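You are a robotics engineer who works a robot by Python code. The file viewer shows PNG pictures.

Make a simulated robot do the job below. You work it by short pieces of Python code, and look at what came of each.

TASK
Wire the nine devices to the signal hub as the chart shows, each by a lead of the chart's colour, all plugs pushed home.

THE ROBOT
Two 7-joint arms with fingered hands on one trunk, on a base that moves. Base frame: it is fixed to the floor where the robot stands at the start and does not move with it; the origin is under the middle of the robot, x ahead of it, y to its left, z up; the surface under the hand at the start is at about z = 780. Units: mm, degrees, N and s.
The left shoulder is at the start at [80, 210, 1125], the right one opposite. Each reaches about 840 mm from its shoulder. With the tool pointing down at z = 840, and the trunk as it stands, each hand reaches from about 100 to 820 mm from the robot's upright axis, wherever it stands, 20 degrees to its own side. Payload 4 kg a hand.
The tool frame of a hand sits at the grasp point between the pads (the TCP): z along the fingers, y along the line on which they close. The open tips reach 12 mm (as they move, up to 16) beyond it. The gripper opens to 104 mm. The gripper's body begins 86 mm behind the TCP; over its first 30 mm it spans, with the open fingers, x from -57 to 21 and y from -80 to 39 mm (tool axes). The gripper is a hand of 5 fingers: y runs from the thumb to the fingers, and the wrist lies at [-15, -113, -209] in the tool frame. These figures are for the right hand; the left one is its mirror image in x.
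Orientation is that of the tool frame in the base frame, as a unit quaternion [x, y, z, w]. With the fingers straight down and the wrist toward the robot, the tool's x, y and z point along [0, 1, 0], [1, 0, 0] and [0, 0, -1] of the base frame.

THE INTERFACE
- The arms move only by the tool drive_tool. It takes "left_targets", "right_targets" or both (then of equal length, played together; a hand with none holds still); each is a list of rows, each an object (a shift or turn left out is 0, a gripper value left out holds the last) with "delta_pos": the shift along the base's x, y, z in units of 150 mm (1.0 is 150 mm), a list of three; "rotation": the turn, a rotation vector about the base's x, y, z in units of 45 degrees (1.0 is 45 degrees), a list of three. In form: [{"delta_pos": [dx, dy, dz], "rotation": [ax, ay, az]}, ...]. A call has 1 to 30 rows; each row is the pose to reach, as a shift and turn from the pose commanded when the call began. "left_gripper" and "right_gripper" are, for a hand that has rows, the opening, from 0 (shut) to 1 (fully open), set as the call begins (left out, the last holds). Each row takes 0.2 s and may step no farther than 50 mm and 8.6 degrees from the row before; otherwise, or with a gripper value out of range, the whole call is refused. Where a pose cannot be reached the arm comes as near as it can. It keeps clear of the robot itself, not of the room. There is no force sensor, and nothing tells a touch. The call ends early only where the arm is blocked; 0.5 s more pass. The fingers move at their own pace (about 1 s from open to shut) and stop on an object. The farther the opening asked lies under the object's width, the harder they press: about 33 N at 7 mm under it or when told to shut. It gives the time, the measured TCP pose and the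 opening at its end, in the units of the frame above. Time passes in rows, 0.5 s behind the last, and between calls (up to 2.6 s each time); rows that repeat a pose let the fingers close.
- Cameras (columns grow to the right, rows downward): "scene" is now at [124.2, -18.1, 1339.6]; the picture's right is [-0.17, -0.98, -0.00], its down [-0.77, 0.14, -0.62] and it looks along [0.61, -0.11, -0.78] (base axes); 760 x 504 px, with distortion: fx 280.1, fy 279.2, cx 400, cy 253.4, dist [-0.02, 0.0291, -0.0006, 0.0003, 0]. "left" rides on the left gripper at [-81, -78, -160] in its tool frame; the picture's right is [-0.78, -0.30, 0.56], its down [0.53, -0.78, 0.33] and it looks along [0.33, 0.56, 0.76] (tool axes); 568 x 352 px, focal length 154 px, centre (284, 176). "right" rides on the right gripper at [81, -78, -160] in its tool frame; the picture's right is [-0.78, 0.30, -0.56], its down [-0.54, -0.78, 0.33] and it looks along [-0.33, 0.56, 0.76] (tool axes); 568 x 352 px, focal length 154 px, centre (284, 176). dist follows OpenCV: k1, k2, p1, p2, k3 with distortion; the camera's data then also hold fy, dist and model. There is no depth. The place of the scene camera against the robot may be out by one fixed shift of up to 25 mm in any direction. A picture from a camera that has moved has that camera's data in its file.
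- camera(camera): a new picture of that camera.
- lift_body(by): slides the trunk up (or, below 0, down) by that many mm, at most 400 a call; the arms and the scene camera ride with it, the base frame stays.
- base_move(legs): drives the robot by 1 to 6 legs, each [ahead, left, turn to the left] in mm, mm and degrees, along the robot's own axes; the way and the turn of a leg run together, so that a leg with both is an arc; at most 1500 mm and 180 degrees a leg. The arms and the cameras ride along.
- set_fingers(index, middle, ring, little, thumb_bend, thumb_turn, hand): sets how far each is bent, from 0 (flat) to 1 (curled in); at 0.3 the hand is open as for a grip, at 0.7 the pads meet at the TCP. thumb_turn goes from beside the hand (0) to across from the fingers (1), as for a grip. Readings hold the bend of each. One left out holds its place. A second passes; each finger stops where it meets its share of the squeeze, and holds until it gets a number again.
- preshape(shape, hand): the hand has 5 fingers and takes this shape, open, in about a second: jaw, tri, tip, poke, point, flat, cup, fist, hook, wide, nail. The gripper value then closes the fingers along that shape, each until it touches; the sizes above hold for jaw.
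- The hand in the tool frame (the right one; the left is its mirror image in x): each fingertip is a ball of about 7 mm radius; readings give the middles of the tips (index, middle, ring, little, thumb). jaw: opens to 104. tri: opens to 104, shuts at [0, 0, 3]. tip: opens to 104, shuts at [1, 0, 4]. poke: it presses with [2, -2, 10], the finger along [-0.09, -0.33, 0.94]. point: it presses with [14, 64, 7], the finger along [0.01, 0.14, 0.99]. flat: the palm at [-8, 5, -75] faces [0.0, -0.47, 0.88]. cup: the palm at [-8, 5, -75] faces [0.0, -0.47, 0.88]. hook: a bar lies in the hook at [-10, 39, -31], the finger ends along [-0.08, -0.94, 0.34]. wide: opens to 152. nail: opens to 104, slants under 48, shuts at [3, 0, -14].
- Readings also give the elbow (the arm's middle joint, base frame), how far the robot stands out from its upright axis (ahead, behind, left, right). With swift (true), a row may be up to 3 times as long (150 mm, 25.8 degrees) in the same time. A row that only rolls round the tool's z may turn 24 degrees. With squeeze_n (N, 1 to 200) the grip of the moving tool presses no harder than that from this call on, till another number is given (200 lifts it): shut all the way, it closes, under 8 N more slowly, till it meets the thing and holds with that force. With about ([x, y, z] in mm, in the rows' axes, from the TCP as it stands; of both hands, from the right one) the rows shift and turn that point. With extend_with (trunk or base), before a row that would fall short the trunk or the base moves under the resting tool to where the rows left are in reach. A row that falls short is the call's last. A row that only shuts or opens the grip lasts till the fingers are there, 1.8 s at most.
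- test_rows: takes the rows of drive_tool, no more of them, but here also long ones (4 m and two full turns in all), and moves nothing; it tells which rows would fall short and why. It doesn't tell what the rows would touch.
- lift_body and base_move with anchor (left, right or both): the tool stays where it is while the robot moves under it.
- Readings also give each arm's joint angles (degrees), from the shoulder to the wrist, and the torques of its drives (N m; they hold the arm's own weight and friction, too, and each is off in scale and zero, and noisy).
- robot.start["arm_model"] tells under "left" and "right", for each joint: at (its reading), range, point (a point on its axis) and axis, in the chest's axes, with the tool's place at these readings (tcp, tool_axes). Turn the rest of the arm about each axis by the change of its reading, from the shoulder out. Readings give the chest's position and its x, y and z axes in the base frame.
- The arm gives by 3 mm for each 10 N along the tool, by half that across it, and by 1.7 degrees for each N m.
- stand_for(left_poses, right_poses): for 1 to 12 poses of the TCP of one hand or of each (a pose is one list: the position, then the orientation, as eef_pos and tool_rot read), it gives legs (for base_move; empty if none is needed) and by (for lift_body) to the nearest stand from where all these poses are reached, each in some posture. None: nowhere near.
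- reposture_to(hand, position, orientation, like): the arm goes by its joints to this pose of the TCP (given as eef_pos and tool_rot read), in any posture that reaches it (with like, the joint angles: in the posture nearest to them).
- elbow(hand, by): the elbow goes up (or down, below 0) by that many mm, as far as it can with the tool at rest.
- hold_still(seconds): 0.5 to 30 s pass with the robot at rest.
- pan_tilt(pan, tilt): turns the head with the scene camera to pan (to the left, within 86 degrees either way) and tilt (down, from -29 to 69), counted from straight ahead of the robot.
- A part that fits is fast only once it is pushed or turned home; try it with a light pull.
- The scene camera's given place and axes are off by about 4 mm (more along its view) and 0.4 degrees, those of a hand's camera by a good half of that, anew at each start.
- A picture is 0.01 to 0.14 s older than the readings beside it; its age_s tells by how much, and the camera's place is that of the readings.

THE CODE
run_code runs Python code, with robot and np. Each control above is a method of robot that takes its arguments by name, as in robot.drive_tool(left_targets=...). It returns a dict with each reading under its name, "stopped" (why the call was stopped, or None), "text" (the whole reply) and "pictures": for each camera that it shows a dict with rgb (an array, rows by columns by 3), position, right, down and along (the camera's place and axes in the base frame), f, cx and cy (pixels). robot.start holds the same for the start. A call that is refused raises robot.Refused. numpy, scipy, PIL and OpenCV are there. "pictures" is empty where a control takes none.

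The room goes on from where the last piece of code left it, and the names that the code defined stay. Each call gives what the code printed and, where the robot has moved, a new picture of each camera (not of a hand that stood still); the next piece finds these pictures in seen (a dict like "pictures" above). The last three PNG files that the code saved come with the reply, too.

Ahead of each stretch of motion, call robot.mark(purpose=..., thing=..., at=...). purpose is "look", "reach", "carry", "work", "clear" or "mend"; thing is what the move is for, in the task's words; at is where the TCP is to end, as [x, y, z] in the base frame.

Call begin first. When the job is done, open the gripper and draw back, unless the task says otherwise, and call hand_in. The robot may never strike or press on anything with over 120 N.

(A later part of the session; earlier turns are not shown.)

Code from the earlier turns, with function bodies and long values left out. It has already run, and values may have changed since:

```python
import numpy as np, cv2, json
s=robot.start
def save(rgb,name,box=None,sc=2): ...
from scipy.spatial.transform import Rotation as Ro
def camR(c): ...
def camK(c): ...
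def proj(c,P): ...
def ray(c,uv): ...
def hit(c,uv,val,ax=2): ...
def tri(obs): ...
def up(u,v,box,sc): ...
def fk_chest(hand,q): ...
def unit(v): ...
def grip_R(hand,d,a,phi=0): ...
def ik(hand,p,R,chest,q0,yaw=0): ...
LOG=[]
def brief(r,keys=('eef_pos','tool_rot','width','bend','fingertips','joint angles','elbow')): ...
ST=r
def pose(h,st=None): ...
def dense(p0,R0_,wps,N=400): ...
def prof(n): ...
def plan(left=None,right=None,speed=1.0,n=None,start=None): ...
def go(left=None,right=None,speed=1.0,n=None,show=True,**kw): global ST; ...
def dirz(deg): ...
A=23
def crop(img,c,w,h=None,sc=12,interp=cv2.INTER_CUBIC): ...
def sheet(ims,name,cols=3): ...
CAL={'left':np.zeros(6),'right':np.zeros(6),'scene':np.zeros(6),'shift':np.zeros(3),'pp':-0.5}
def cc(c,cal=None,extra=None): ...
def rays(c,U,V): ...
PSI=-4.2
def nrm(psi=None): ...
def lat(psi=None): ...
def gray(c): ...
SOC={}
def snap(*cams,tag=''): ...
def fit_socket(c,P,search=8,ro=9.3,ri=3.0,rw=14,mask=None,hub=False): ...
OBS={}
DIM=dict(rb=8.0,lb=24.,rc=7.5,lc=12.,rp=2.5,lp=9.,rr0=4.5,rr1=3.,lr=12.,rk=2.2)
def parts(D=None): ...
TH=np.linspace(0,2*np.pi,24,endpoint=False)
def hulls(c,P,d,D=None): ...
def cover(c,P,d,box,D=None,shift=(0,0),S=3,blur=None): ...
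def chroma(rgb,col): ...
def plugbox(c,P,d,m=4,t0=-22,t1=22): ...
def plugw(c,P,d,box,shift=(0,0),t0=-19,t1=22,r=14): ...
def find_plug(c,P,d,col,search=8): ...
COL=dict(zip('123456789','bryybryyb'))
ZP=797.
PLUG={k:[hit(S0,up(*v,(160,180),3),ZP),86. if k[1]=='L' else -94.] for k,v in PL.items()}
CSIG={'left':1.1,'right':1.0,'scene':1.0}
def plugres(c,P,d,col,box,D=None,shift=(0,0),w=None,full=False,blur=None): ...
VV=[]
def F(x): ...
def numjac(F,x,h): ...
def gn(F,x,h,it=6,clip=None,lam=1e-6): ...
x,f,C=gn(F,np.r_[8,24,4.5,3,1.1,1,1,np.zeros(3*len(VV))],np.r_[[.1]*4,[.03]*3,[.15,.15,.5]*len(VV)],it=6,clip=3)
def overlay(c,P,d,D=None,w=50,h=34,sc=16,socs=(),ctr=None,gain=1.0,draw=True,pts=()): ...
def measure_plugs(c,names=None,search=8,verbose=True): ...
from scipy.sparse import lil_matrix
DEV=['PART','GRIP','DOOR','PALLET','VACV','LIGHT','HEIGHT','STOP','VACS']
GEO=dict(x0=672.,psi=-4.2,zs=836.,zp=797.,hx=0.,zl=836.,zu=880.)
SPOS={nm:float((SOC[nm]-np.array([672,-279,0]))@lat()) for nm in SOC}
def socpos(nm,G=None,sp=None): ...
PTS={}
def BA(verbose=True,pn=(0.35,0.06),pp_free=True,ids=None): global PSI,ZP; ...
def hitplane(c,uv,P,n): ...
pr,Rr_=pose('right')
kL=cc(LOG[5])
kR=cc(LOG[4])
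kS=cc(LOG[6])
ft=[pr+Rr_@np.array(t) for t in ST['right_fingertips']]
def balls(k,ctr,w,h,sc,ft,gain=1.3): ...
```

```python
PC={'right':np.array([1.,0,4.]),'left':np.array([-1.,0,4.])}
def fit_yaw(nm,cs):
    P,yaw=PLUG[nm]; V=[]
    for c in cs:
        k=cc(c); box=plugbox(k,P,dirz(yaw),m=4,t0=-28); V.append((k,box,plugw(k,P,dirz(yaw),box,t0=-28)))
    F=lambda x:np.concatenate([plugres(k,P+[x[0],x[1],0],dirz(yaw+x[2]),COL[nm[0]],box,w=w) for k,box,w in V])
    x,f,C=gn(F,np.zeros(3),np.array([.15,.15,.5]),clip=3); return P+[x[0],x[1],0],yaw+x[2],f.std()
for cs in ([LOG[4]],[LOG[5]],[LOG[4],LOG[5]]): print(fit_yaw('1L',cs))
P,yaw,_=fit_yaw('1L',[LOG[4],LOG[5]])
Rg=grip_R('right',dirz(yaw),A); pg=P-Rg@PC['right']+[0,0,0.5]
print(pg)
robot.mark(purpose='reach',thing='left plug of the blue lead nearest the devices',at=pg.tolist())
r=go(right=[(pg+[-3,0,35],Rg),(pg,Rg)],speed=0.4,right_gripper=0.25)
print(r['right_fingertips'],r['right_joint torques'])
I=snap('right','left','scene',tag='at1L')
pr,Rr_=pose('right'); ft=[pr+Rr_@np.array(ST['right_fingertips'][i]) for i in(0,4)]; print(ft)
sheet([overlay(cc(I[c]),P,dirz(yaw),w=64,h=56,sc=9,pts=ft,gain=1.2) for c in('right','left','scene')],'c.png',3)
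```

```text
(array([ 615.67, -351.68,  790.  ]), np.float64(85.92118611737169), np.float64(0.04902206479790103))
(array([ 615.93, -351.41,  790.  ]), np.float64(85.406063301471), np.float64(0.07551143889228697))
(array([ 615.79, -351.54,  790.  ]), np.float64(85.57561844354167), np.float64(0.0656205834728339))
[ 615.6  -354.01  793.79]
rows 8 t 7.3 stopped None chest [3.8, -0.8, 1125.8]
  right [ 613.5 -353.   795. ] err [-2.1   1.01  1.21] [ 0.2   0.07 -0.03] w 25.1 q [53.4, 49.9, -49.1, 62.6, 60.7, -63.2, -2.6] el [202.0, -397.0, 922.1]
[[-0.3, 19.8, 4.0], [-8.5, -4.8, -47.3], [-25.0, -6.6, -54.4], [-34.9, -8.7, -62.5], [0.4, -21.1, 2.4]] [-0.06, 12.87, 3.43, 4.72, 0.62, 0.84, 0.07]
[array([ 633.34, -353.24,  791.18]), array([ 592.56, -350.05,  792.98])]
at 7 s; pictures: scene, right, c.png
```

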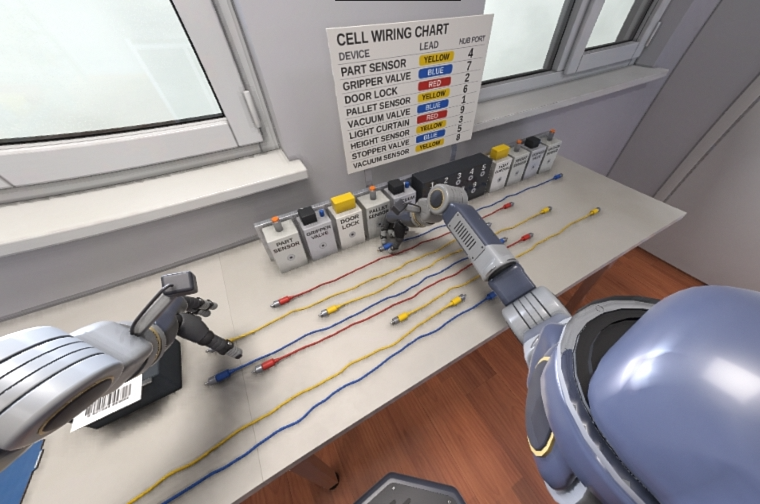

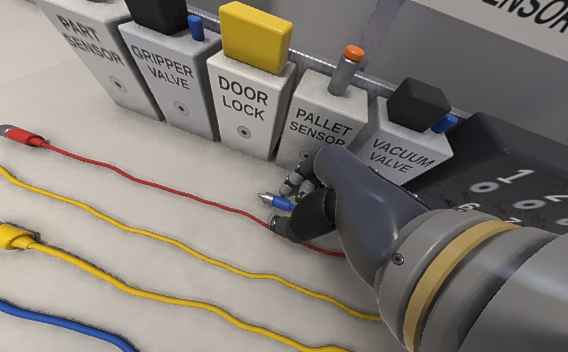

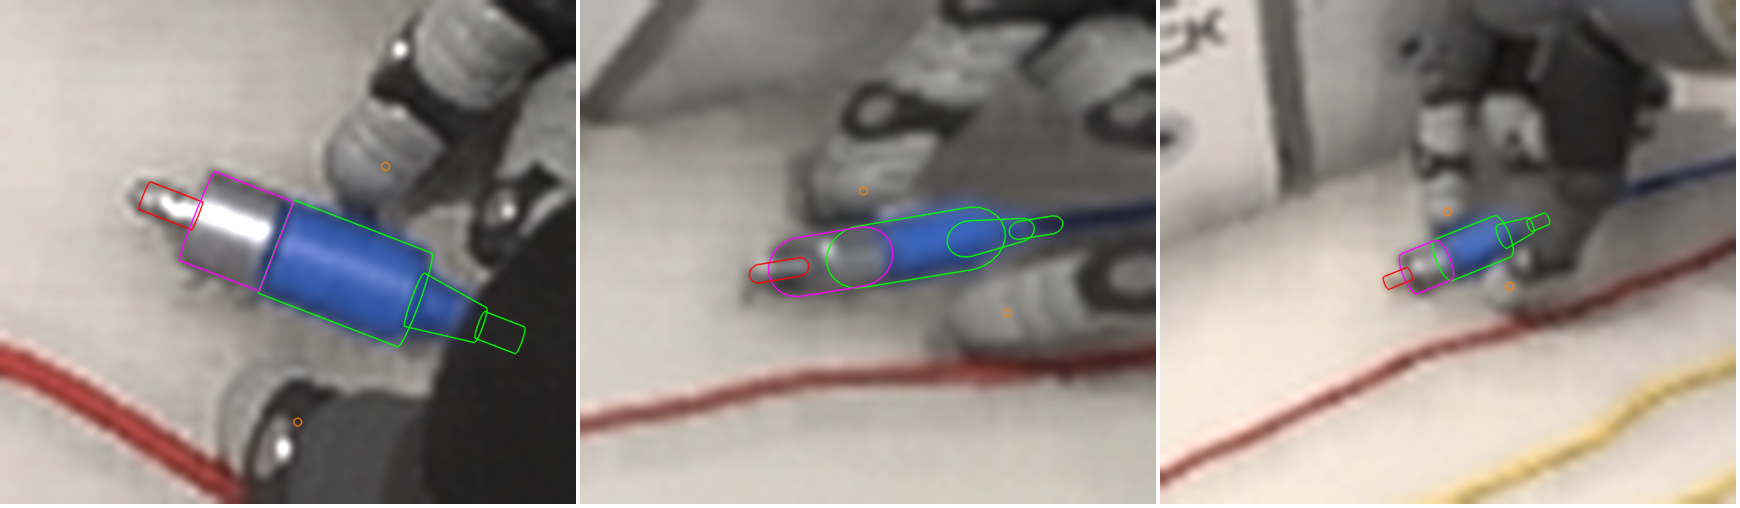

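```python
hubS={'P1':(309,489),'P2':(390,459),'P3':(468,432),'P4':(543,406),'P5':(614,381),'P6':(340,565),'P7':(416,535),'P8':(489,508),'P9':(559,481)}
k=cc(LOG[3]); O=socpos('DOOR')
for n,uv in hubS.items():
    Q=hitplane(k,up(*uv,(380,110),6),O,nrm()); SPOS[n]=float((Q-np.array([GEO['x0'],-279,0]))@lat()); print(n,round(SPOS[n],1),round(Q[2],1))
    GEO['zl' if int(n[1])>5 else 'zu']=Q[2]
for n,uv in {'LIGHT':(717,414),'HEIGHT':(822,374),'VACS':(1012,303)}.items():
    Q=hitplane(k,up(*uv,(380,110),6),O,nrm()); SPOS[n]=float((Q-np.array([GEO['x0'],-279,0]))@lat()); print(n,round(SPOS[n],1),round(Q[2],1))
SPOS['STOP']=(SPOS['HEIGHT']+SPOS['VACS'])/2
USED=set()
def measure_socs(c,search=4,verbose=True,names=None,qmax=0.3):
    k=cc(c); out=[]
    for nm in names or SPOS:
        if nm in USED: continue
        OBS.pop((c['id'],nm),None)
        f=fit_socket(k,socpos(nm),search=search,hub=nm not in DEV)
        if f is None: continue
        ok=f['q']<qmax and f['k'][2]<-55 and np.abs(f['off']).max()<search+1
        if ok: OBS[(c['id'],nm)]=(f['uv'],0.12 if f['n']<80 else 0.18)
        if ok or verbose>1: out.append(f"{nm} {f['off'].round(1).tolist()} {f['q']:.2f}"+('' if ok else ' X'))
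    if verbose: print(c['id'],c['cam'],' | '.join(out))
for c in LOG: measure_socs(c)
for c in LOG[7:]: measure_plugs(c,search=4)
```

```text
P1 -263.5 876.0
P2 -313.3 876.9
P3 -363.6 876.6
P4 -414.1 876.4
P5 -463.8 876.4
P6 -288.6 821.1
P7 -338.4 822.1
P8 -388.5 821.8
P9 -438.2 822.3
LIGHT -556.4 828.0
HEIGHT -642.0 828.6
VACS -811.5 828.7
0 scene PART [-0.2, -0.1] 0.15 | GRIP [-0.1, 0.1] 0.20 | DOOR [-0.0, 0.0] 0.12 | PALLET [-0.1, -0.1] 0.14 | VACV [-0.2, 0.1] 0.17 | P2 [-0.4, 0.4] 0.19 | P3 [-0.1, 0.4] 0.13 | P4 [0.5, 0.5] 0.18 | P5 [0.0, 0.2] 0.19 | P6 [-0.1, -0.5] 0.16 | P7 [-0.3, -0.2] 0.23 | P8 [-0.1, -0.5] 0.17 | P9 [-0.6, -0.5] 0.20 | LIGHT [0.1, -0.2] 0.17 | HEIGHT [0.7, -0.0] 0.20 | STOP [-0.2, -0.3] 0.17
1 right PART [0.1, 0.0] 0.25 | GRIP [0.1, 0.0] 0.21 | DOOR [0.2, 0.3] 0.16 | PALLET [-0.1, -0.1] 0.19 | VACV [0.1, -0.4] 0.14 | P4 [1.1, 0.8] 0.30 | P8 [0.0, -0.7] 0.27
2 left PART [-0.2, 0.9] 0.27 | GRIP [-0.2, 0.5] 0.29 | DOOR [-0.7, 0.6] 0.20 | PALLET [-0.2, 0.0] 0.25 | VACV [-0.2, -0.6] 0.28
3 scene PART [0.1, -0.2] 0.16 | GRIP [0.1, -0.2] 0.16 | DOOR [0.1, 0.1] 0.12 | PALLET [0.1, 0.1] 0.13 | VACV [-0.1, -0.2] 0.15 | P2 [-0.2, 0.3] 0.29 | P3 [-0.1, 0.6] 0.21 | P4 [0.4, 0.5] 0.20 | P5 [0.1, 0.3] 0.27 | P6 [-0.1, -0.4] 0.17 | P7 [0.1, -0.2] 0.19 | P8 [-0.5, -0.4] 0.28 | P9 [-0.7, -0.7] 0.21 | LIGHT [-0.1, -0.0] 0.13 | HEIGHT [0.4, 0.3] 0.17 | VACS [-0.1, 0.2] 0.13
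4 right GRIP [-0.0, 0.2] 0.29 | DOOR [0.0, 0.2] 0.21
5 left PART [-0.1, -0.1] 0.16 | GRIP [-0.1, 0.0] 0.22 | DOOR [0.1, 0.1] 0.19 | PALLET [0.1, 0.0] 0.23
6 scene PART [0.1, -0.2] 0.15 | GRIP [0.0, -0.1] 0.13 | DOOR [0.2, 0.2] 0.12 | PALLET [0.0, 0.1] 0.25 | P6 [-0.1, -0.4] 0.18 | P7 [-0.3, -0.0] 0.14 | LIGHT [-0.7, -0.3] 0.15 | HEIGHT [0.7, 0.4] 0.21 | VACS [-1.3, -0.1] 0.16 | STOP [-0.2, -0.1] 0.22
7 right PART [-0.4, 0.1] 0.29 | GRIP [0.2, 0.2] 0.27 | DOOR [0.8, 0.3] 0.25 | P1 [1.7, 0.8] 0.26 | P2 [1.6, 0.8] 0.28
8 left PART [0.5, 0.5] 0.17 | GRIP [0.8, 0.6] 0.22 | DOOR [1.1, 0.7] 0.20
9 scene PART [0.1, -0.2] 0.15 | GRIP [0.0, -0.1] 0.13 | DOOR [0.1, 0.2] 0.11 | PALLET [0.5, 0.3] 0.29 | P4 [0.1, 0.8] 0.16 | P5 [-0.1, 0.7] 0.20 | P9 [-0.7, -0.3] 0.19 | LIGHT [-0.8, -0.2] 0.16 | HEIGHT [0.5, 0.3] 0.21 | VACS [-1.4, 0.1] 0.15 | STOP [-0.3, 0.1] 0.20
1L [-0.4, -0.4] 0.07  | 
1L [-0.3, -0.4] 0.05  | 2L [-0.2, -0.1] 0.04  | 3L [-0.0, 0.0] 0.05  | 4L [-0.5, -0.2] 0.04  | 5L [-0.1, 0.9] 0.11 X | 6L [0.0, -0.2] 0.04  | 7L [-0.9, -0.6] 0.06  | 8L [0.4, -2.4] 0.53 X | 
1L [-0.5, -0.3] 0.04  | 1R [0.1, -0.1] 0.04  | 2L [0.0, -0.1] 0.03  | 2R [-0.0, -0.0] 0.04  | 3L [9.0, -5.2] 0.25 X | 3R [0.6, -0.8] 0.23 X | 4L [0.0, -0.1] 0.03  | 4R [0.1, -0.1] 0.04  | 5L [0.5, -0.0] 0.06  | 5R [1.3, -1.0] 0.14 X | 6L [0.2, -0.1] 0.05  | 6R [0.0, 0.0] 0.04  | 7L [0.0, 0.0] 0.03  | 7R [0.0, -0.0] 0.05  | 8R [0.0, 0.0] 0.05  | 9R [-0.0, 0.4] 0.2 X |
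at 7 s; pictures: none, as the robot has not moved
```

```python
for a,b in((5,8),(3,6),(6,9)):
    print(LOG[b]['position']-LOG[a]['position'],np.degrees(Ro.from_matrix(camR(LOG[b]).T@camR(LOG[a])).as_rotvec()))
GEO.update(sc=-363.7,gap=192.6,dp=85.,hp=50.)
IDX={'PART':4,'GRIP':3,'DOOR':2,'PALLET':1,'VACV':0,'LIGHT':0,'HEIGHT':1,'STOP':2,'VACS':3}
HP={'P1':2,'P2':1,'P3':0,'P4':-1,'P5':-2,'P6':1.5,'P7':.5,'P8':-.5,'P9':-1.5}
def socpos(nm,G=None,sp=None):
    G=G or GEO
    if nm in DEV: sv=G['sc']+(1 if DEV.index(nm)<5 else -1)*(G['gap']+G['dp']*IDX[nm])
    else: sv=G['sc']+G['hp']*HP[nm]
    P=np.array([G['x0'],-279.,0])+lat(G['psi'])*sv
    if nm in DEV: P[2]=G['zs']
    else: P=P+nrm(G['psi'])*G['hx']; P[2]=G['zl'] if int(nm[1])>5 else G['zu']
    return P
BA(2,pn=(0.35,0.1))
pr,Rr_=pose('right'); print(PLUG['1L'])
```

```text
[0.  0.1 0.1] [ 0.01 -0.   -0.  ]
[0.3 1.3 0.9] [-0.06  0.01 -0.01]
[0.1 0.1 0. ] [-0.01  0.   -0.  ]
rms 0.38193430433364195 n 165
left [-0.1  -0.04  1.81  0.06 -0.02  0.07] +- [1.01 1.05 1.29 0.09 0.09 0.09]
right [ 0.47  1.68  0.48  0.05  0.13 -0.03] +- [0.93 1.03 1.29 0.11 0.08 0.09]
scene [-1.59 -2.16  7.74  0.43  0.23 -0.  ] +- [1.51 2.42 2.9  0.09 0.09 0.09]
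shift [ 7.5   0.63 -4.39] [2.05 1.93 3.7 ] pp -0.68 0.16
{'x0': (677.98, 1.31), 'psi': (-3.9, 0.1), 'zs': (826.7, 1.19), 'zp': (789.49, 1.21), 'hx': (-0.05, 0.17), 'zl': (821.57, 1.2), 'zu': (876.52, 1.15), 'sc': (-363.7, 1.23), 'gap': (192.51, 0.39), 'dp': (85.0, 0.15), 'hp': (49.99, 0.11)}
{'PART': 168.4, 'GRIP': 83.6, 'DOOR': -1.3, 'PALLET': -86.2, 'VACV': -171.1, 'P1': -263.5, 'P2': -313.3, 'P3': -363.6, 'P4': -414.1, 'P5': -463.8, 'P6': -288.6, 'P7': -338.4, 'P8': -388.5, 'P9': -438.2, 'LIGHT': -556.4, 'HEIGHT': -642.0, 'VACS': -811.5, 'STOP': -726.7}
0 scene 32 [-0.11  0.01 -0.01 -0.01 -0.01  0.02] 0.29
1 right 17 [ 0.09  0.23 -0.09  0.13  0.    0.03] 0.33
2 left 13 [-0.04  0.    0.27 -0.05  0.05  0.08] 0.61
3 scene 32 [-0.07  0.11  0.03  0.    0.01 -0.01] 0.33
4 right 5 [-0.25 -0.22  0.22 -0.1   0.03 -0.03] 0.37
5 left 8 [ 0.02  0.03 -0.08  0.03 -0.04 -0.01] 0.22
6 scene 20 [ 0.07 -0.07  0.05  0.02  0.01 -0.01] 0.36
7 right 6 [ 0.19  0.08 -0.12 -0.01  0.01 -0.01] 0.38
8 left 9 [ 0.02 -0.04 -0.13  0.04 -0.02 -0.04] 0.32
9 scene 23 [ 0.09 -0.08 -0.03  0.03  0.02 -0.01] 0.49
[array([ 616.61, -351.36,  789.49]), 86.0]
at 7 s; pictures: none, as the robot has not moved
```

```python
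MOUNT={}
for h,i in(('right',1),('left',2)):
    c=LOG[i]; p,R=pose(h,s); MOUNT[h]=(R.T@(c['position']-p),camR(c)@R); print(MOUNT[h])
r=robot.camera(camera='right'); print({k:v for k,v in r.items() if k!='pictures'})
I=snap('right','left',tag='at1L')
for h,i in(('right',7),('left',8)):
    print(I[h]['position']-LOG[i]['position'],np.degrees(Ro.from_matrix(camR(I[h]).T@camR(LOG[i])).as_rotvec()))
    measure_socs(I[h]); measure_plugs(I[h],['1L'],4)
    p,R=pose(h); print(R.T@(LOG[i]['position']-p))
```

```text
(array([  82.9 ,  -78.45, -158.88]), array([[-0.78,  0.29, -0.56],
       [-0.53, -0.78,  0.34],
       [-0.33,  0.56,  0.76]]))
(array([ -80.47,  -77.13, -160.61]), array([[-0.78, -0.3 ,  0.56],
       [ 0.54, -0.78,  0.33],
       [ 0.34,  0.56,  0.76]]))
{'stopped': None, 'text': 'taken', 'taken': ''}
[0. 0. 0.] [0. 0. 0.]
10 right GRIP [0.1, -0.0] 0.28 | DOOR [0.3, 0.0] 0.26 | P1 [0.3, -0.0] 0.26 | P2 [0.2, -0.0] 0.26
1L [-0.1, 0.0] 0.08  | 
[  82.21  -77.21 -158.74]
[0. 0. 0.] [0. 0. 0.]
11 left PART [0.2, 0.3] 0.17 | GRIP [0.4, 0.4] 0.22 | DOOR [0.7, 0.5] 0.19
1L [-0.1, -0.3] 0.05  | 
[ -81.34  -78.35 -160.26]
at 7 s; pictures: none, as the robot has not moved
```

```python
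def nudge(h,dp,rv=(0,0,0),n=1,hold=0,**kw):
    global ST
    p0,R0_=pose(h); u=prof(n)[0].tolist()+[1.0]*hold
    rows=[{'delta_pos':(np.array(dp,float)*x/150).tolist(),'rotation':(np.array(rv,float)*x/45).tolist()} for x in u]
    r=robot.drive_tool(**{h+'_targets':rows},**kw); ST=r; p,R=pose(h)
    print(h,'t',r['t'],r['stopped'],'p',p,'moved',p-p0,np.degrees(Ro.from_matrix(R@R0_.T).as_rotvec()),'w',r[h+'_width'],'tq',r[h+'_joint torques'])
    return r
r=nudge('right',[2.2,-1,-1.7])
I=snap('right',tag='at1L'); print(I['right']['position']-LOG[7]['position'])
r=nudge('right',[0,0,0],hold=2,right_gripper=0.0,squeeze_n=20)
print(r['right_fingertips'],r['right_bend'])
I=snap('right','left','scene',tag='grip1L'); print(I['right']['position']-LOG[7]['position'])
pr,Rr_=pose('right'); ft=[pr+Rr_@np.array(ST['right_fingertips'][i]) for i in(0,4)]; print(ft)
P=PLUG['1L'][0]
sheet([overlay(cc(I[c]),P,dirz(yaw),w=64,h=56,sc=9,pts=ft,gain=1.2) for c in('right','left','scene')],'a.png',3)
```

```text
right t 7.8 None p [ 616.9 -354.5  791.6] moved [ 3.4 -1.5 -3.4] [-0.1  -0.06 -0.09] w 25.0 tq [-0.46, 13.21, 4.01, 4.43, 0.57, 0.72, -0.01]
[ 2.5 -1.7 -1.3]
right t 9.7 None p [ 616.8 -354.2  791.7] moved [-0.1  0.3  0.1] [0. 0. 0.] w 9.2 tq [-0.69, 12.67, 3.38, 4.29, 0.48, 0.61, 0.0]
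[[2.8, 11.5, 4.1], [-7.8, -2.9, -55.6], [-24.7, -7.8, -63.1], [-35.6, -6.6, -68.9], [-0.6, -10.0, 3.0]] [0.66, 0.99, 1.0, 1.0, 0.67, 1.0]
[ 2.2 -1.4 -1.3]
[array([ 628.59, -350.94,  789.02]), array([ 606.88, -352.78,  788.71])]
at 10 s; pictures: scene, right, a.png
```

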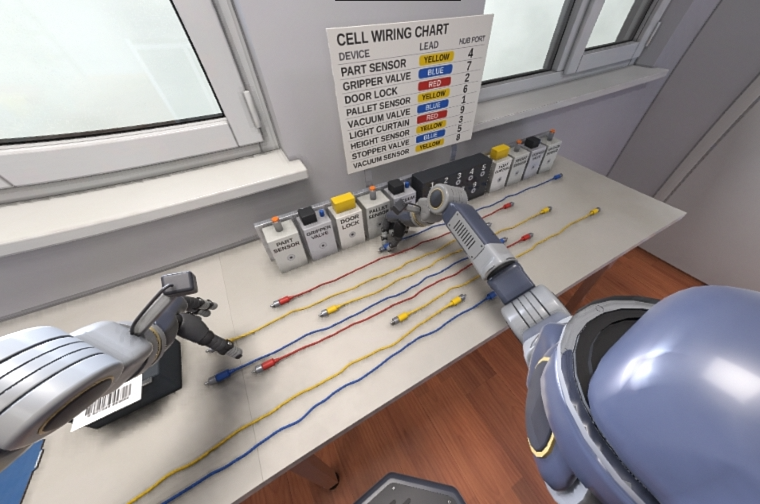

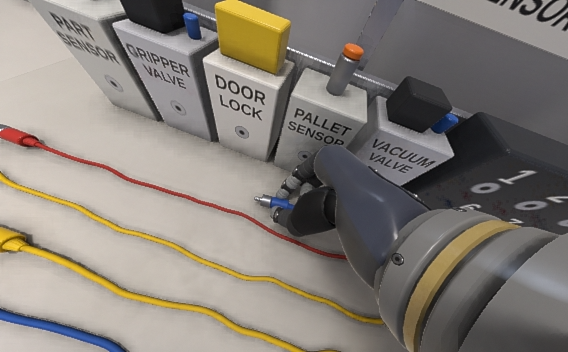

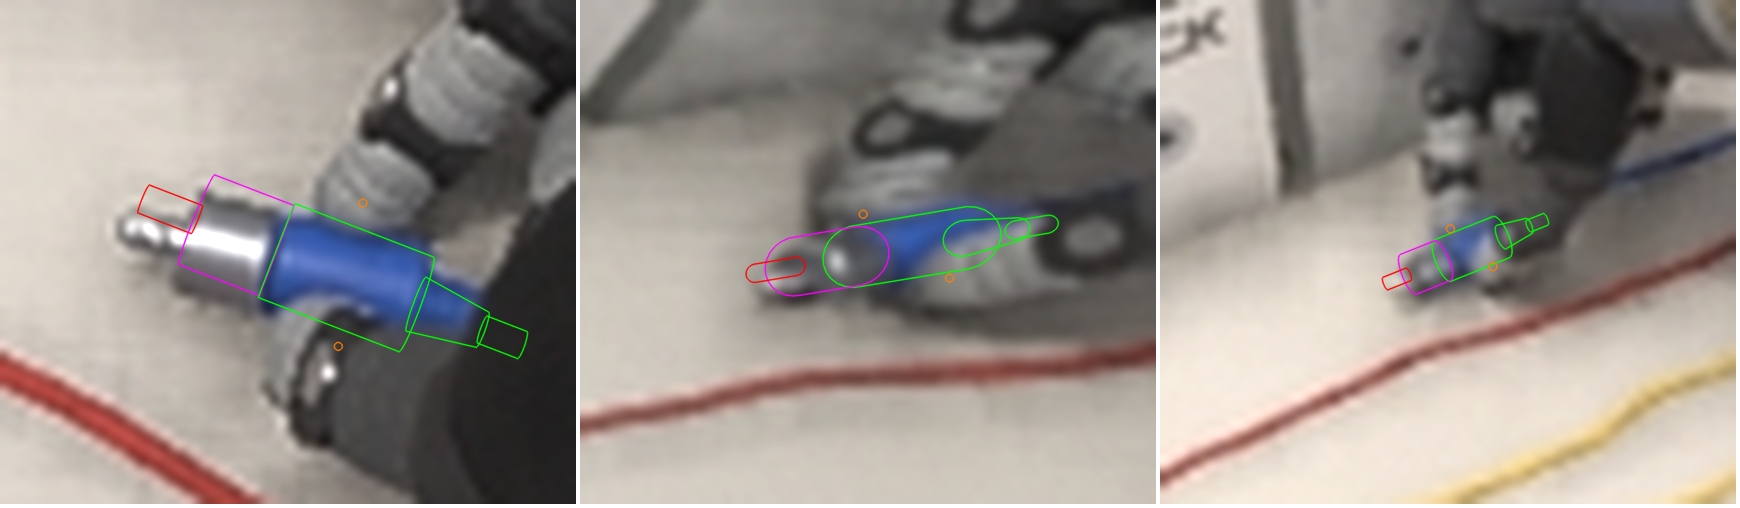

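```python
for h in('left','right'):
    ms=[];Rs=[]
    for c in LOG:
        if c['cam']==h:
            p,R=pose(h,c['st']); ms.append(R.T@(c['position']-p)); Rs.append(camR(c)@R)
    MOUNT[h]=(np.mean(ms,0),Ro.from_matrix(Rs).mean().as_matrix()); print(h,MOUNT[h][0],np.std(ms,0))
def hpose(c):
    """hand pose from the (less noisy) pose given with its camera's picture"""
    m,Rm=MOUNT[c['cam']]; R=camR(c).T@Rm; return np.array(c['position'])-R@m,R
DIM.update(lp=9.)
PSF={'right':(0.62,0.7,1.3),'left':(0.75,0.0,1.5),'scene':(0.7,0.3,1.3)}
def lblur(M,cam,S,size):
    s1,k,s2=PSF[cam]; a=cv2.GaussianBlur(M,(0,0),s1*S*0.85)
    if k: a=a*(1+k)-k*cv2.GaussianBlur(M,(0,0),s2*S)
    return cv2.resize(a,size,interpolation=cv2.INTER_AREA)
def basis(c,P,d,box,S=3,clipP=None):
    x0,y0,x1,y1=box; size=(x1-x0,y1-y0); U,V=np.meshgrid((x0+(np.arange(size[0]*S)+0.5)/S-0.5).astype(np.float32),(y0+(np.arange(size[1]*S)+0.5)/S-0.5).astype(np.float32))
    M={k:np.zeros(U.shape,np.float32) for k in 'cmp'}
    for _,k,h in hulls(c,P,d):
        E=np.roll(h,-1,0)-h; L=np.linalg.norm(E,axis=1); ok=L>1e-4; h,E,L=h[ok],E[ok],L[ok]; N=np.c_[E[:,1],-E[:,0]]/L[:,None]
        if ((h.mean(0)-h)*N).sum(1).mean()>0: N=-N
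        N=N.astype(np.float32); sd=(U[...,None]*N[:,0]+V[...,None]*N[:,1]-(h*N).sum(1).astype(np.float32)).max(-1); al=np.clip(0.5-sd*S,0,1)
        for kk in M: M[kk]=M[kk]*(1-al)+(al if kk==k else 0)
    a,b=proj(c,[P,P+25*d]); t=unit(b-a); nn=np.array([-t[1],t[0]]); side=unit(np.cross(d,c['position']-P)); rr=abs((proj(c,P+16*d+7*side)[0]-a)@nn)
    sv=np.clip(((U-a[0])*nn[0]+(V-a[1])*nn[1])/rr,-1.1,1.1).astype(np.float32)
    L=[M['c'],M['c']*sv,M['c']*sv**2,M['m'],M['m']*sv]+[M['m']*np.exp(-((sv-m)/0.27)**2) for m in(-.45,-.15,.15,.45)]+[M['p'],M['p']*np.exp(-(sv/0.15)**2)]
    Bl=np.stack([lblur(np.ascontiguousarray(m,np.float32),c['cam'],S,size) for m in L],-1)
    Bc=cv2.resize(cv2.GaussianBlur(M['c'],(0,0),CSIG[c['cam']]*S*0.85),size,interpolation=cv2.INTER_AREA)
    return Bl,Bc
def ballmask(c,box,balls):
    x0,y0,x1,y1=box; U,V=np.meshgrid(np.arange(x0,x1),np.arange(y0,y1)); D=rays(c,U.astype(float),V.astype(float)); m=np.zeros(U.shape,bool)
    for Q,r in balls:
        v=Q-c['position']; m|=np.linalg.norm(np.cross(D,v),axis=-1)<r
    return m
def prep_view(c,P,d,balls=(),t0=-9,t1=35,r=11.5):
    box=plugbox(c,P,d,m=5,t0=t0-3,t1=t1+1)
    if box is None: return None
    x0,y0,x1,y1=box; a=unit(np.cross(d,[0,0,1.])); b=np.cross(d,a); circ=np.outer(np.cos(TH),a)+np.outer(np.sin(TH),b)
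    px=np.linalg.norm(P-c['position'])/c['f']; r=max(r,7+2.2*px)
    uv=proj(c,np.r_[P+t0*d+r*circ,P+24*d+r*circ,P+t1*d+(r-5)*circ])-[x0,y0]
    m=np.zeros((y1-y0,x1-x0),np.uint8); cv2.fillConvexPoly(m,cv2.convexHull(np.round(uv).astype(np.int32)),1); w=m>0
    w&=~ballmask(c,box,balls); return dict(c=c,box=box,w=w)
def view_res(v,P,d,col,lum=True):
    c,box,w=v['c'],v['box'],v['w']; x0,y0,x1,y1=box; rgb=c['rgb'][y0:y1,x0:x1]; Bl,Bc=basis(c,P,d,box); yy,xx=np.nonzero(w); xx=(xx-xx.mean())/10; yy=(yy-yy.mean())/10
    G=chroma(rgb,col)[w]; B=np.c_[np.ones(len(G)),Bc[w]]; k=np.linalg.lstsq(B,G,rcond=None)[0]; r1=(B@k-G)/max(k[1],40)/0.05
    if not lum: return r1
    G=(rgb.astype(float)@[.3,.5,.2])[w]; al=(Bl[...,0]+Bl[...,3]+Bl[...,9])[w]; B=np.c_[1-al,(1-al)*xx,(1-al)*yy,(1-al)*xx*yy,(1-al)*xx*xx,(1-al)*yy*yy,Bl[w]]
    wt=np.ones(len(G))
    for _ in range(3):
        Bw=B*wt[:,None]; k=np.linalg.solve(Bw.T@Bw+np.diag([0,0,0,.02,.02,.02,0,.01,.01,0,.01,.01,.01,.01,.01,.001,.02])+1e-6*np.eye(17),Bw.T@(G*wt)); r2=(B@k-G)/9; wt=1/(1+(r2/1.5)**2)**0.25
    return np.r_[r1/(1+(r1/2)**2)**0.25,r2*wt]
def handballs(c_own,h):
    p,R=hpose(c_own); sg=1 if h=='right' else -1
    return [(p+R@np.array([sg*x,y,z]),r) for x,y,z,r in[(2.5,12,4,8.5),(3,16,-8,10),(4,22,-22,11),(0,-11,3,9),(1,-17,-8,11),(2,-24,-20,13),(2,-32,-35,17),(2,-40,-50,20)]]
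def fit_held(h,pics,P,d,col,prior=(3,3,3,8,8),rounds=2,show=True,name='a.png',socs=(),tmax=35,extra=()):
    own=[c for c in pics if c['cam']==h][0]; balls=handballs(own,h)+list(extra); P=np.array(P,float); d=unit(d); P0_,d0=P.copy(),d.copy()
    a=unit(np.cross([0,0,1.],d0)); b=np.cross(d0,a); x=np.zeros(5)
    def un(x):
        dd=unit(d0+a*np.tan(np.radians(x[3]))+b*np.tan(np.radians(x[4]))); return P0_+d0*x[0]+a*x[1]+b*x[2],dd
    for rd in range(rounds):
        P,d=un(x); Vs=[v for v in(prep_view(cc(c),P,d,balls,t1=tmax) for c in pics) if v is not None and v['w'].sum()>25]
        def F(x):
            P,d=un(x); return np.concatenate([view_res(v,P,d,col)*0.5 for v in Vs]+[x/np.array(prior)])
        x,f,C=gn(F,x,np.array([.15,.15,.15,.5,.5]),it=6,clip=np.array([1.5,1.5,1.5,5,5]))
    P,d=un(x); tip=P+d*TIP; Jt=np.array([[0,1,0,TIP*np.pi/180,0],[0,0,1,0,TIP*np.pi/180]])
    p,R=hpose(own)
    if show:
        print('fit dx',x,'sd',np.sqrt(np.diag(C)),'tip sd',np.sqrt(np.diag(Jt@C@Jt.T)),'rms',[round(float(view_res(v,P,d,col).std()),2) for v in Vs])
        print('  P',P,'yaw %.1f pitch %.1f'%(np.degrees(np.arctan2(d[1],d[0])),np.degrees(np.arcsin(d[2]))),'in tool',R.T@(P-p),R.T@d*100,'tip',R.T@(tip-p))
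        sheet([overlay(cc(c),P,d,w=(54 if c['cam']!='scene' else 30),h=(48 if c['cam']!='scene' else 26),sc=(11 if c['cam']!='scene' else 20),gain=1.15,socs=socs,ctr=proj(cc(c),P+18*d)[0]) for c in pics],name,3)
    return P,d
TIP=DIM['lb']/2+DIM['lc']+DIM['lp']
Ph,dh=fit_held('right',[I['right'],I['left'],I['scene']],P,dirz(95),'b')
```

```text
left [ -81.17  -78.11 -160.29] [0.35 0.49 0.17]
right [  82.33  -78.13 -159.7 ] [0.34 0.9  0.99]
fit dx [ 1.47 -0.5  -0.32  2.37  2.67] sd [0.11 0.15 0.19 0.41 0.57] tip sd [0.16 0.33] rms [1.15, 1.02, 0.99]
  P [ 616.97 -349.85  789.17] yaw 97.4 pitch 2.7 in tool [ 2.73 -0.11  5.15] [ 91.73 -20.46  34.15] tip [31.63 -6.55 15.9 ]
at 10 s; pictures: a.png
```

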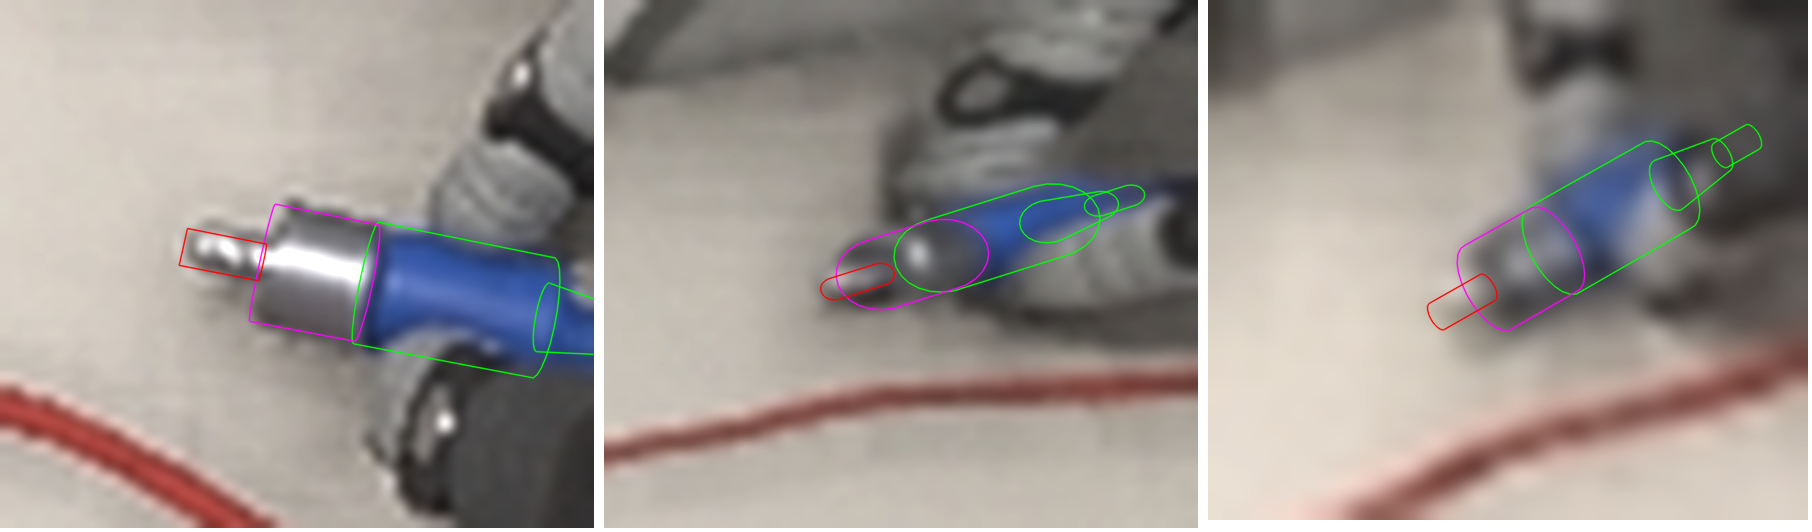

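```python
HELD={}
def set_held(h,own,P,d):
    p,R=hpose(own); HELD[h]=(R.T@(P-p),R.T@d)
def ins_R(h,phi=0,n=None):
    n=nrm() if n is None else n; dt=HELD[h][1]; yt=np.array([0,1.,0]); yt=unit(yt-dt*(yt@dt))
    sg=-1 if h=='right' else 1; yb=Ro.from_rotvec(n*np.radians(phi)*(-sg)).apply(unit(np.cross([0,0,1.],n))*sg)
    return np.c_[n,yb,np.cross(n,yb)]@np.c_[dt,yt,np.cross(dt,yt)].T
def ins_pose(h,nm,gap,phi=0,off=(0,0),R=None):
    R=ins_R(h,phi) if R is None else R; tip=socpos(nm)-nrm()*gap+lat()*off[0]+np.array([0,0,off[1]])
    return tip-R@(HELD[h][0]+HELD[h][1]*TIP),R
CUR={}
def pose(h,st=None):
    if st is None:
        for c in LOG[::-1][:6]:
            if c['cam']==h and c['st']['t']==ST['t']: return hpose(c)
    st=st or ST
    return np.array(st[h+'_eef_pos'],float),Ro.from_quat(st[h+'_tool_rot']).as_matrix()
def slerp(Ra,Rb,f): return Ro.from_rotvec(Ro.from_matrix(Rb@Ra.T).as_rotvec()*f).as_matrix()@Ra
set_held('right',I['right'],Ph,dh)
p0,Ra=pose('right'); p1,Rb=ins_pose('right','GRIP',20); print(p0,p1)
wps=[(p0+[-2,0,20],Ra),(np.array([595,-290,845.]),slerp(Ra,Rb,0.45)),(p1-nrm()*25+[0,0,5],Rb),(p1,Rb)]
pl=plan(right=wps,speed=0.8); print(len(pl['right_targets']),robot.test_rows(**pl)['text'][:200])
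robot.mark(purpose='carry',thing='blue plug to the GRIPPER VALVE socket',at=p1.tolist())
r=go(right=wps,speed=0.8)
I=snap('right','left','scene',tag='pre GRIP')
for c in I.values(): measure_socs(c)
p,R=pose('right'); print(p-p1,r['right_fingertips'])
Ph,dh=fit_held('right',[I['right'],I['left'],I['scene']],p+R@HELD['right'][0],R@HELD['right'][1],'b',socs=[socpos('GRIP')])
```

```text
[ 616.73 -354.38  792.83] [ 628.08 -190.81  830.57]
20 every row is in reach
right fingertips at the last pose, as now bent (base frame): [[628.0, -204.0, 827.0], [603.0, -181.0, 880.0], [587.0, -172.0, 881.0], [575.0, -169.0, 883.0], [632.0, -181.0, 828.
rows 20 t 14.4 stopped None chest [4.6, 1.2, 1124.9]
  right [ 628.  -190.3  832.2] err [-0.08  0.51  1.63] [0.03 0.54 0.4 ] w 9.6 q [-6.7, 55.7, -24.7, 50.4, -21.8, -110.7, 125.3] el [317.6, -189.2, 939.8]
16 right 
17 left PART [-0.2, -2.4] 0.18
18 scene DOOR [-0.3, 0.3] 0.12 | PALLET [-0.3, 0.1] 0.15 | VACV [-0.2, -0.0] 0.18 | P1 [-0.3, 0.1] 0.30 | P2 [-0.4, 0.1] 0.22 | P3 [-0.4, 0.3] 0.30 | P4 [-0.4, 0.6] 0.15 | P6 [-0.2, -0.1] 0.24 | P7 [-0.3, 0.2] 0.12 | P8 [-0.3, 0.4] 0.24 | P9 [-0.5, 0.2] 0.15 | LIGHT [-0.0, 0.3] 0.19 | HEIGHT [0.3, 0.5] 0.19 | VACS [0.3, 0.8] 0.18 | STOP [-1.0, -0.2] 0.18
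[-2.02  3.23  0.78] [[1.3, 11.7, 3.9], [-8.3, -3.4, -58.2], [-24.2, -4.2, -65.9], [-37.2, -6.1, -70.7], [0.3, -12.0, 3.0]]
fit dx [-0.36  0.46 -1.35 -8.03 -0.74] sd [0.12 0.22 0.36 0.63 1.11] tip sd [0.27 0.57] rms [1.26, 1.44, 1.65]
  P [ 629.92 -188.15  826.1 ] yaw -11.5 pitch -1.3 in tool [ 1.85 -0.49  6.26] [93.04 -6.59 36.05] tip [31.16 -2.57 17.61]
at 14 s; pictures: scene, right, a.png
```

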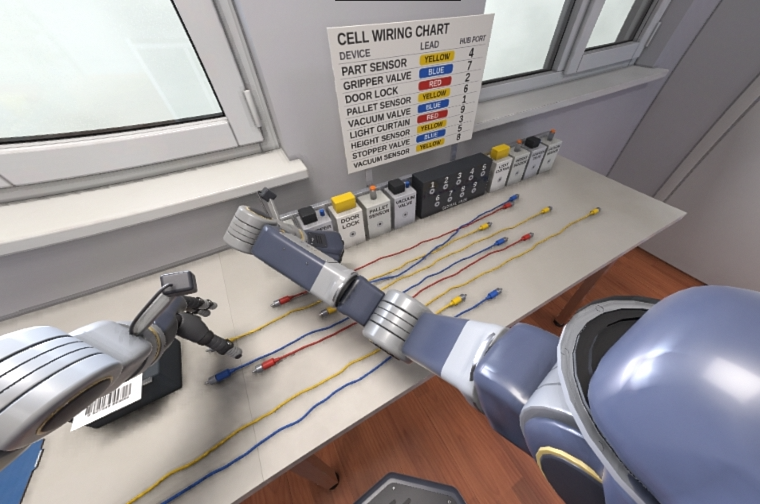

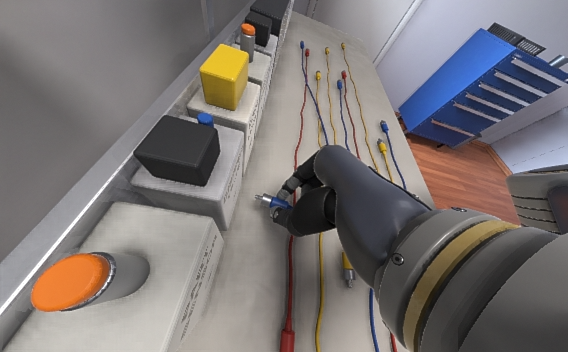

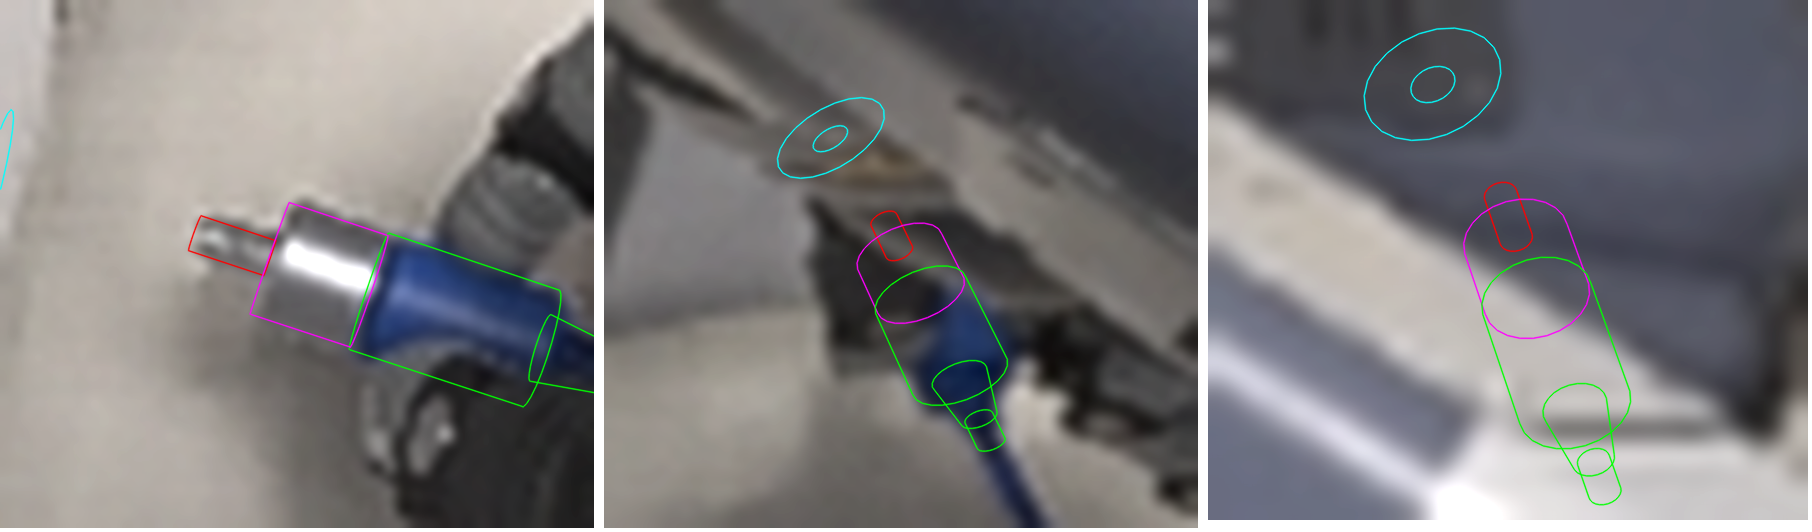

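```python
save(I['left']['rgb'],'a.png',None,2.5); save(I['right']['rgb'],'b.png',(180,20,420,352),4)
for c in I.values():
    for k in [k for k in OBS if k[0]==c['id'] and c['cam']=='left']: OBS.pop(k)
```

```text
at 14 s; pictures: a.png, b.png
```

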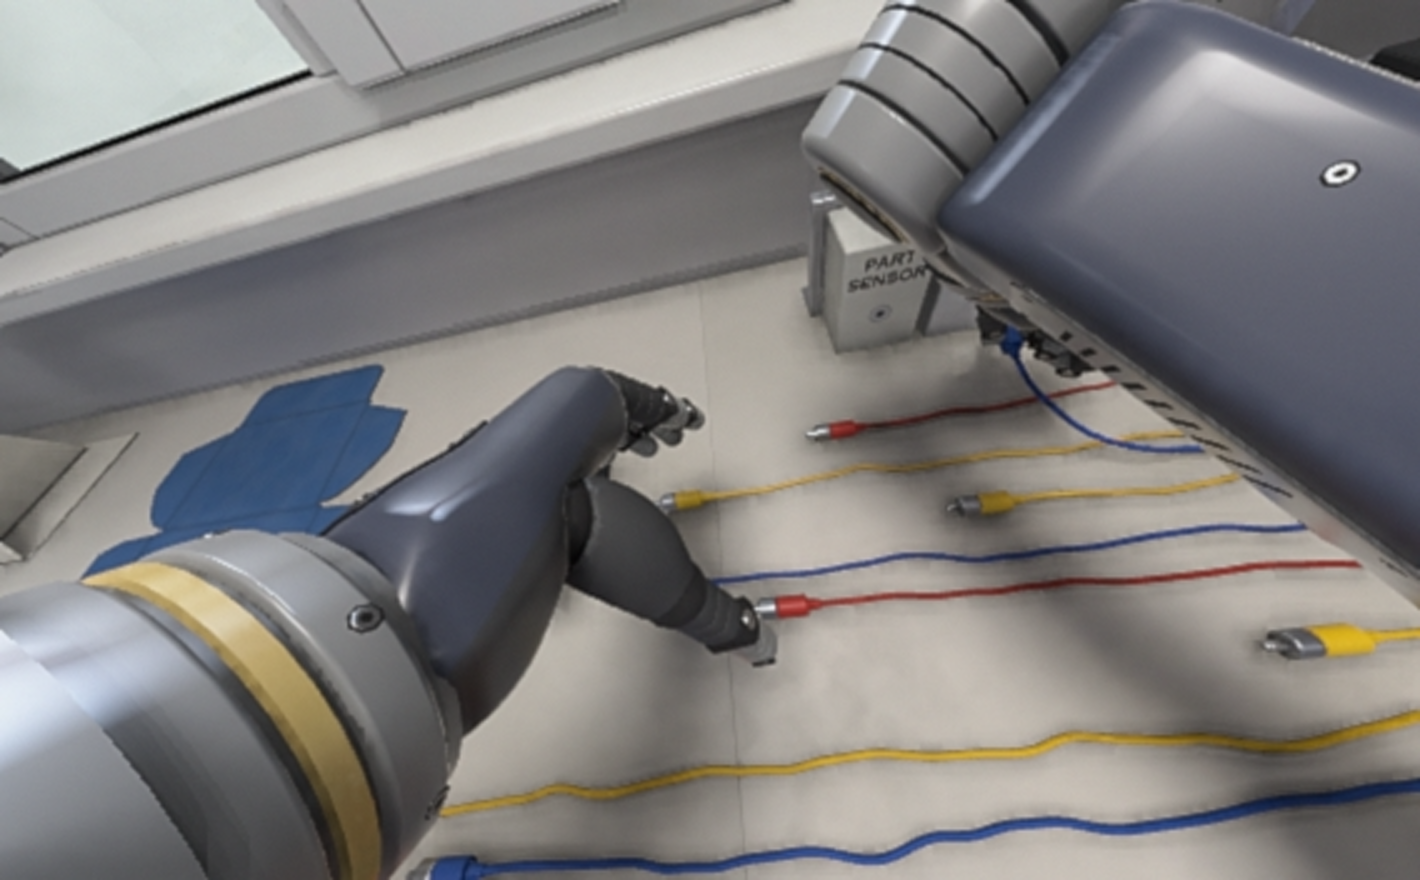

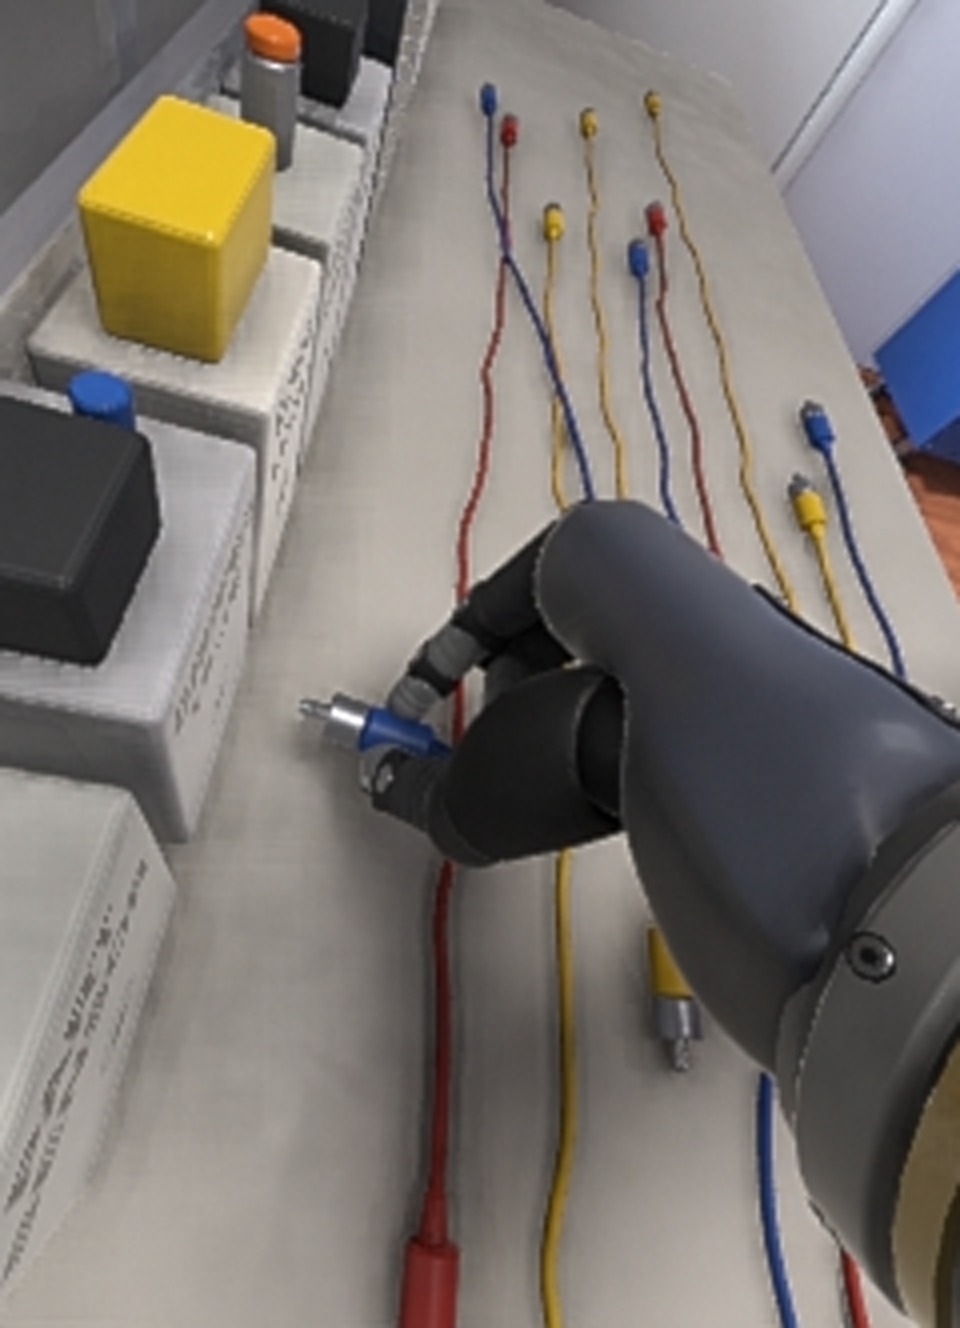

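```python
Ph,dh=fit_held('right',[I['right'],I['left']],Ph,dh,'b',show=False); set_held('right',I['right'],Ph,dh); print(HELD)
p1,Rb=ins_pose('right','GRIP',10,phi=30)
pl_,Rl_=np.array([570,45,890.]),grip_R('left',dirz(-80),A)
robot.mark(purpose='carry',thing='blue plug to the GRIPPER VALVE socket',at=p1.tolist())
r=go(right=[(p1,Rb)],left=[(pl_,Rl_)],speed=0.8)
I=snap('right','left','scene',tag='pre GRIP')
for c in I.values(): measure_socs(c)
measure_plugs(I['left'],['2L','4L','6L','3L','7L'],4)
p,R=pose('right'); print(p-p1,r['right_fingertips'])
Ph,dh=fit_held('right',[I['right'],I['left']],p+R@HELD['right'][0],R@HELD['right'][1],'b',socs=[socpos('GRIP')])
```

```text
{'right': (array([ 1.84, -0.71,  5.83]), array([ 0.92, -0.05,  0.39]))}
rows 8 t 16.5 stopped None chest [4.7, 0.7, 1124.6]
  left [572.3  44.  888.6] err [ 2.3 -1.  -1.4] [ 0.34 -0.43  0.37] w 103.7 q [32.8, 68.5, -80.1, 95.7, 39.7, -69.3, 79.5] el [301.2, 378.0, 1011.4]
  right [ 640.6 -198.7  828.7] err [ 2.5  -3.64 -1.76] [-0.01 -0.15 -0.39] w 9.5 q [3.1, 47.5, -11.3, 68.3, -4.2, -100.2, 113.8] el [286.0, -223.7, 908.7]
19 right 
20 left PART [-1.2, -1.2] 0.20
21 scene PART [-0.1, -0.2] 0.16 | PALLET [-0.2, 0.1] 0.14 | VACV [-0.1, 0.0] 0.19 | P1 [-0.1, 0.3] 0.28 | P3 [-0.3, 0.2] 0.21 | P4 [-0.3, 0.2] 0.28 | P5 [-0.4, 0.6] 0.27 | P6 [0.1, -0.1] 0.18 | P7 [-0.2, 0.2] 0.22 | P8 [-0.3, 0.4] 0.19 | P9 [-0.5, 0.2] 0.22 | LIGHT [-0.6, -0.4] 0.19 | HEIGHT [0.3, 0.4] 0.18 | VACS [0.6, 0.5] 0.17 | STOP [-0.2, 0.3] 0.21
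2L [0.4, 0.6] 0.04  | 4L [0.6, 1.0] 0.04  | 6L [0.4, 1.5] 0.05  | 3L [9.0, -0.9] 0.23 X | 
[ 0.77 -1.54 -1.98] [[1.3, 11.7, 3.9], [-8.3, -3.4, -58.2], [-24.2, -4.2, -65.9], [-37.2, -6.1, -70.7], [0.3, -12.0, 3.0]]
fit dx [-0.35  0.39  3.41 -0.87 -6.58] sd [0.11 0.1  0.34 0.32 1.24] tip sd [0.15 0.79] rms [1.56, 1.08]
  P [ 642.74 -193.71  828.13] yaw -5.1 pitch -6.5 in tool [ 2.51 -2.74  3.12] [88.06  2.35 47.33] tip [30.24 -2.   18.02]
at 16 s; pictures: scene, right, left, a.png
```

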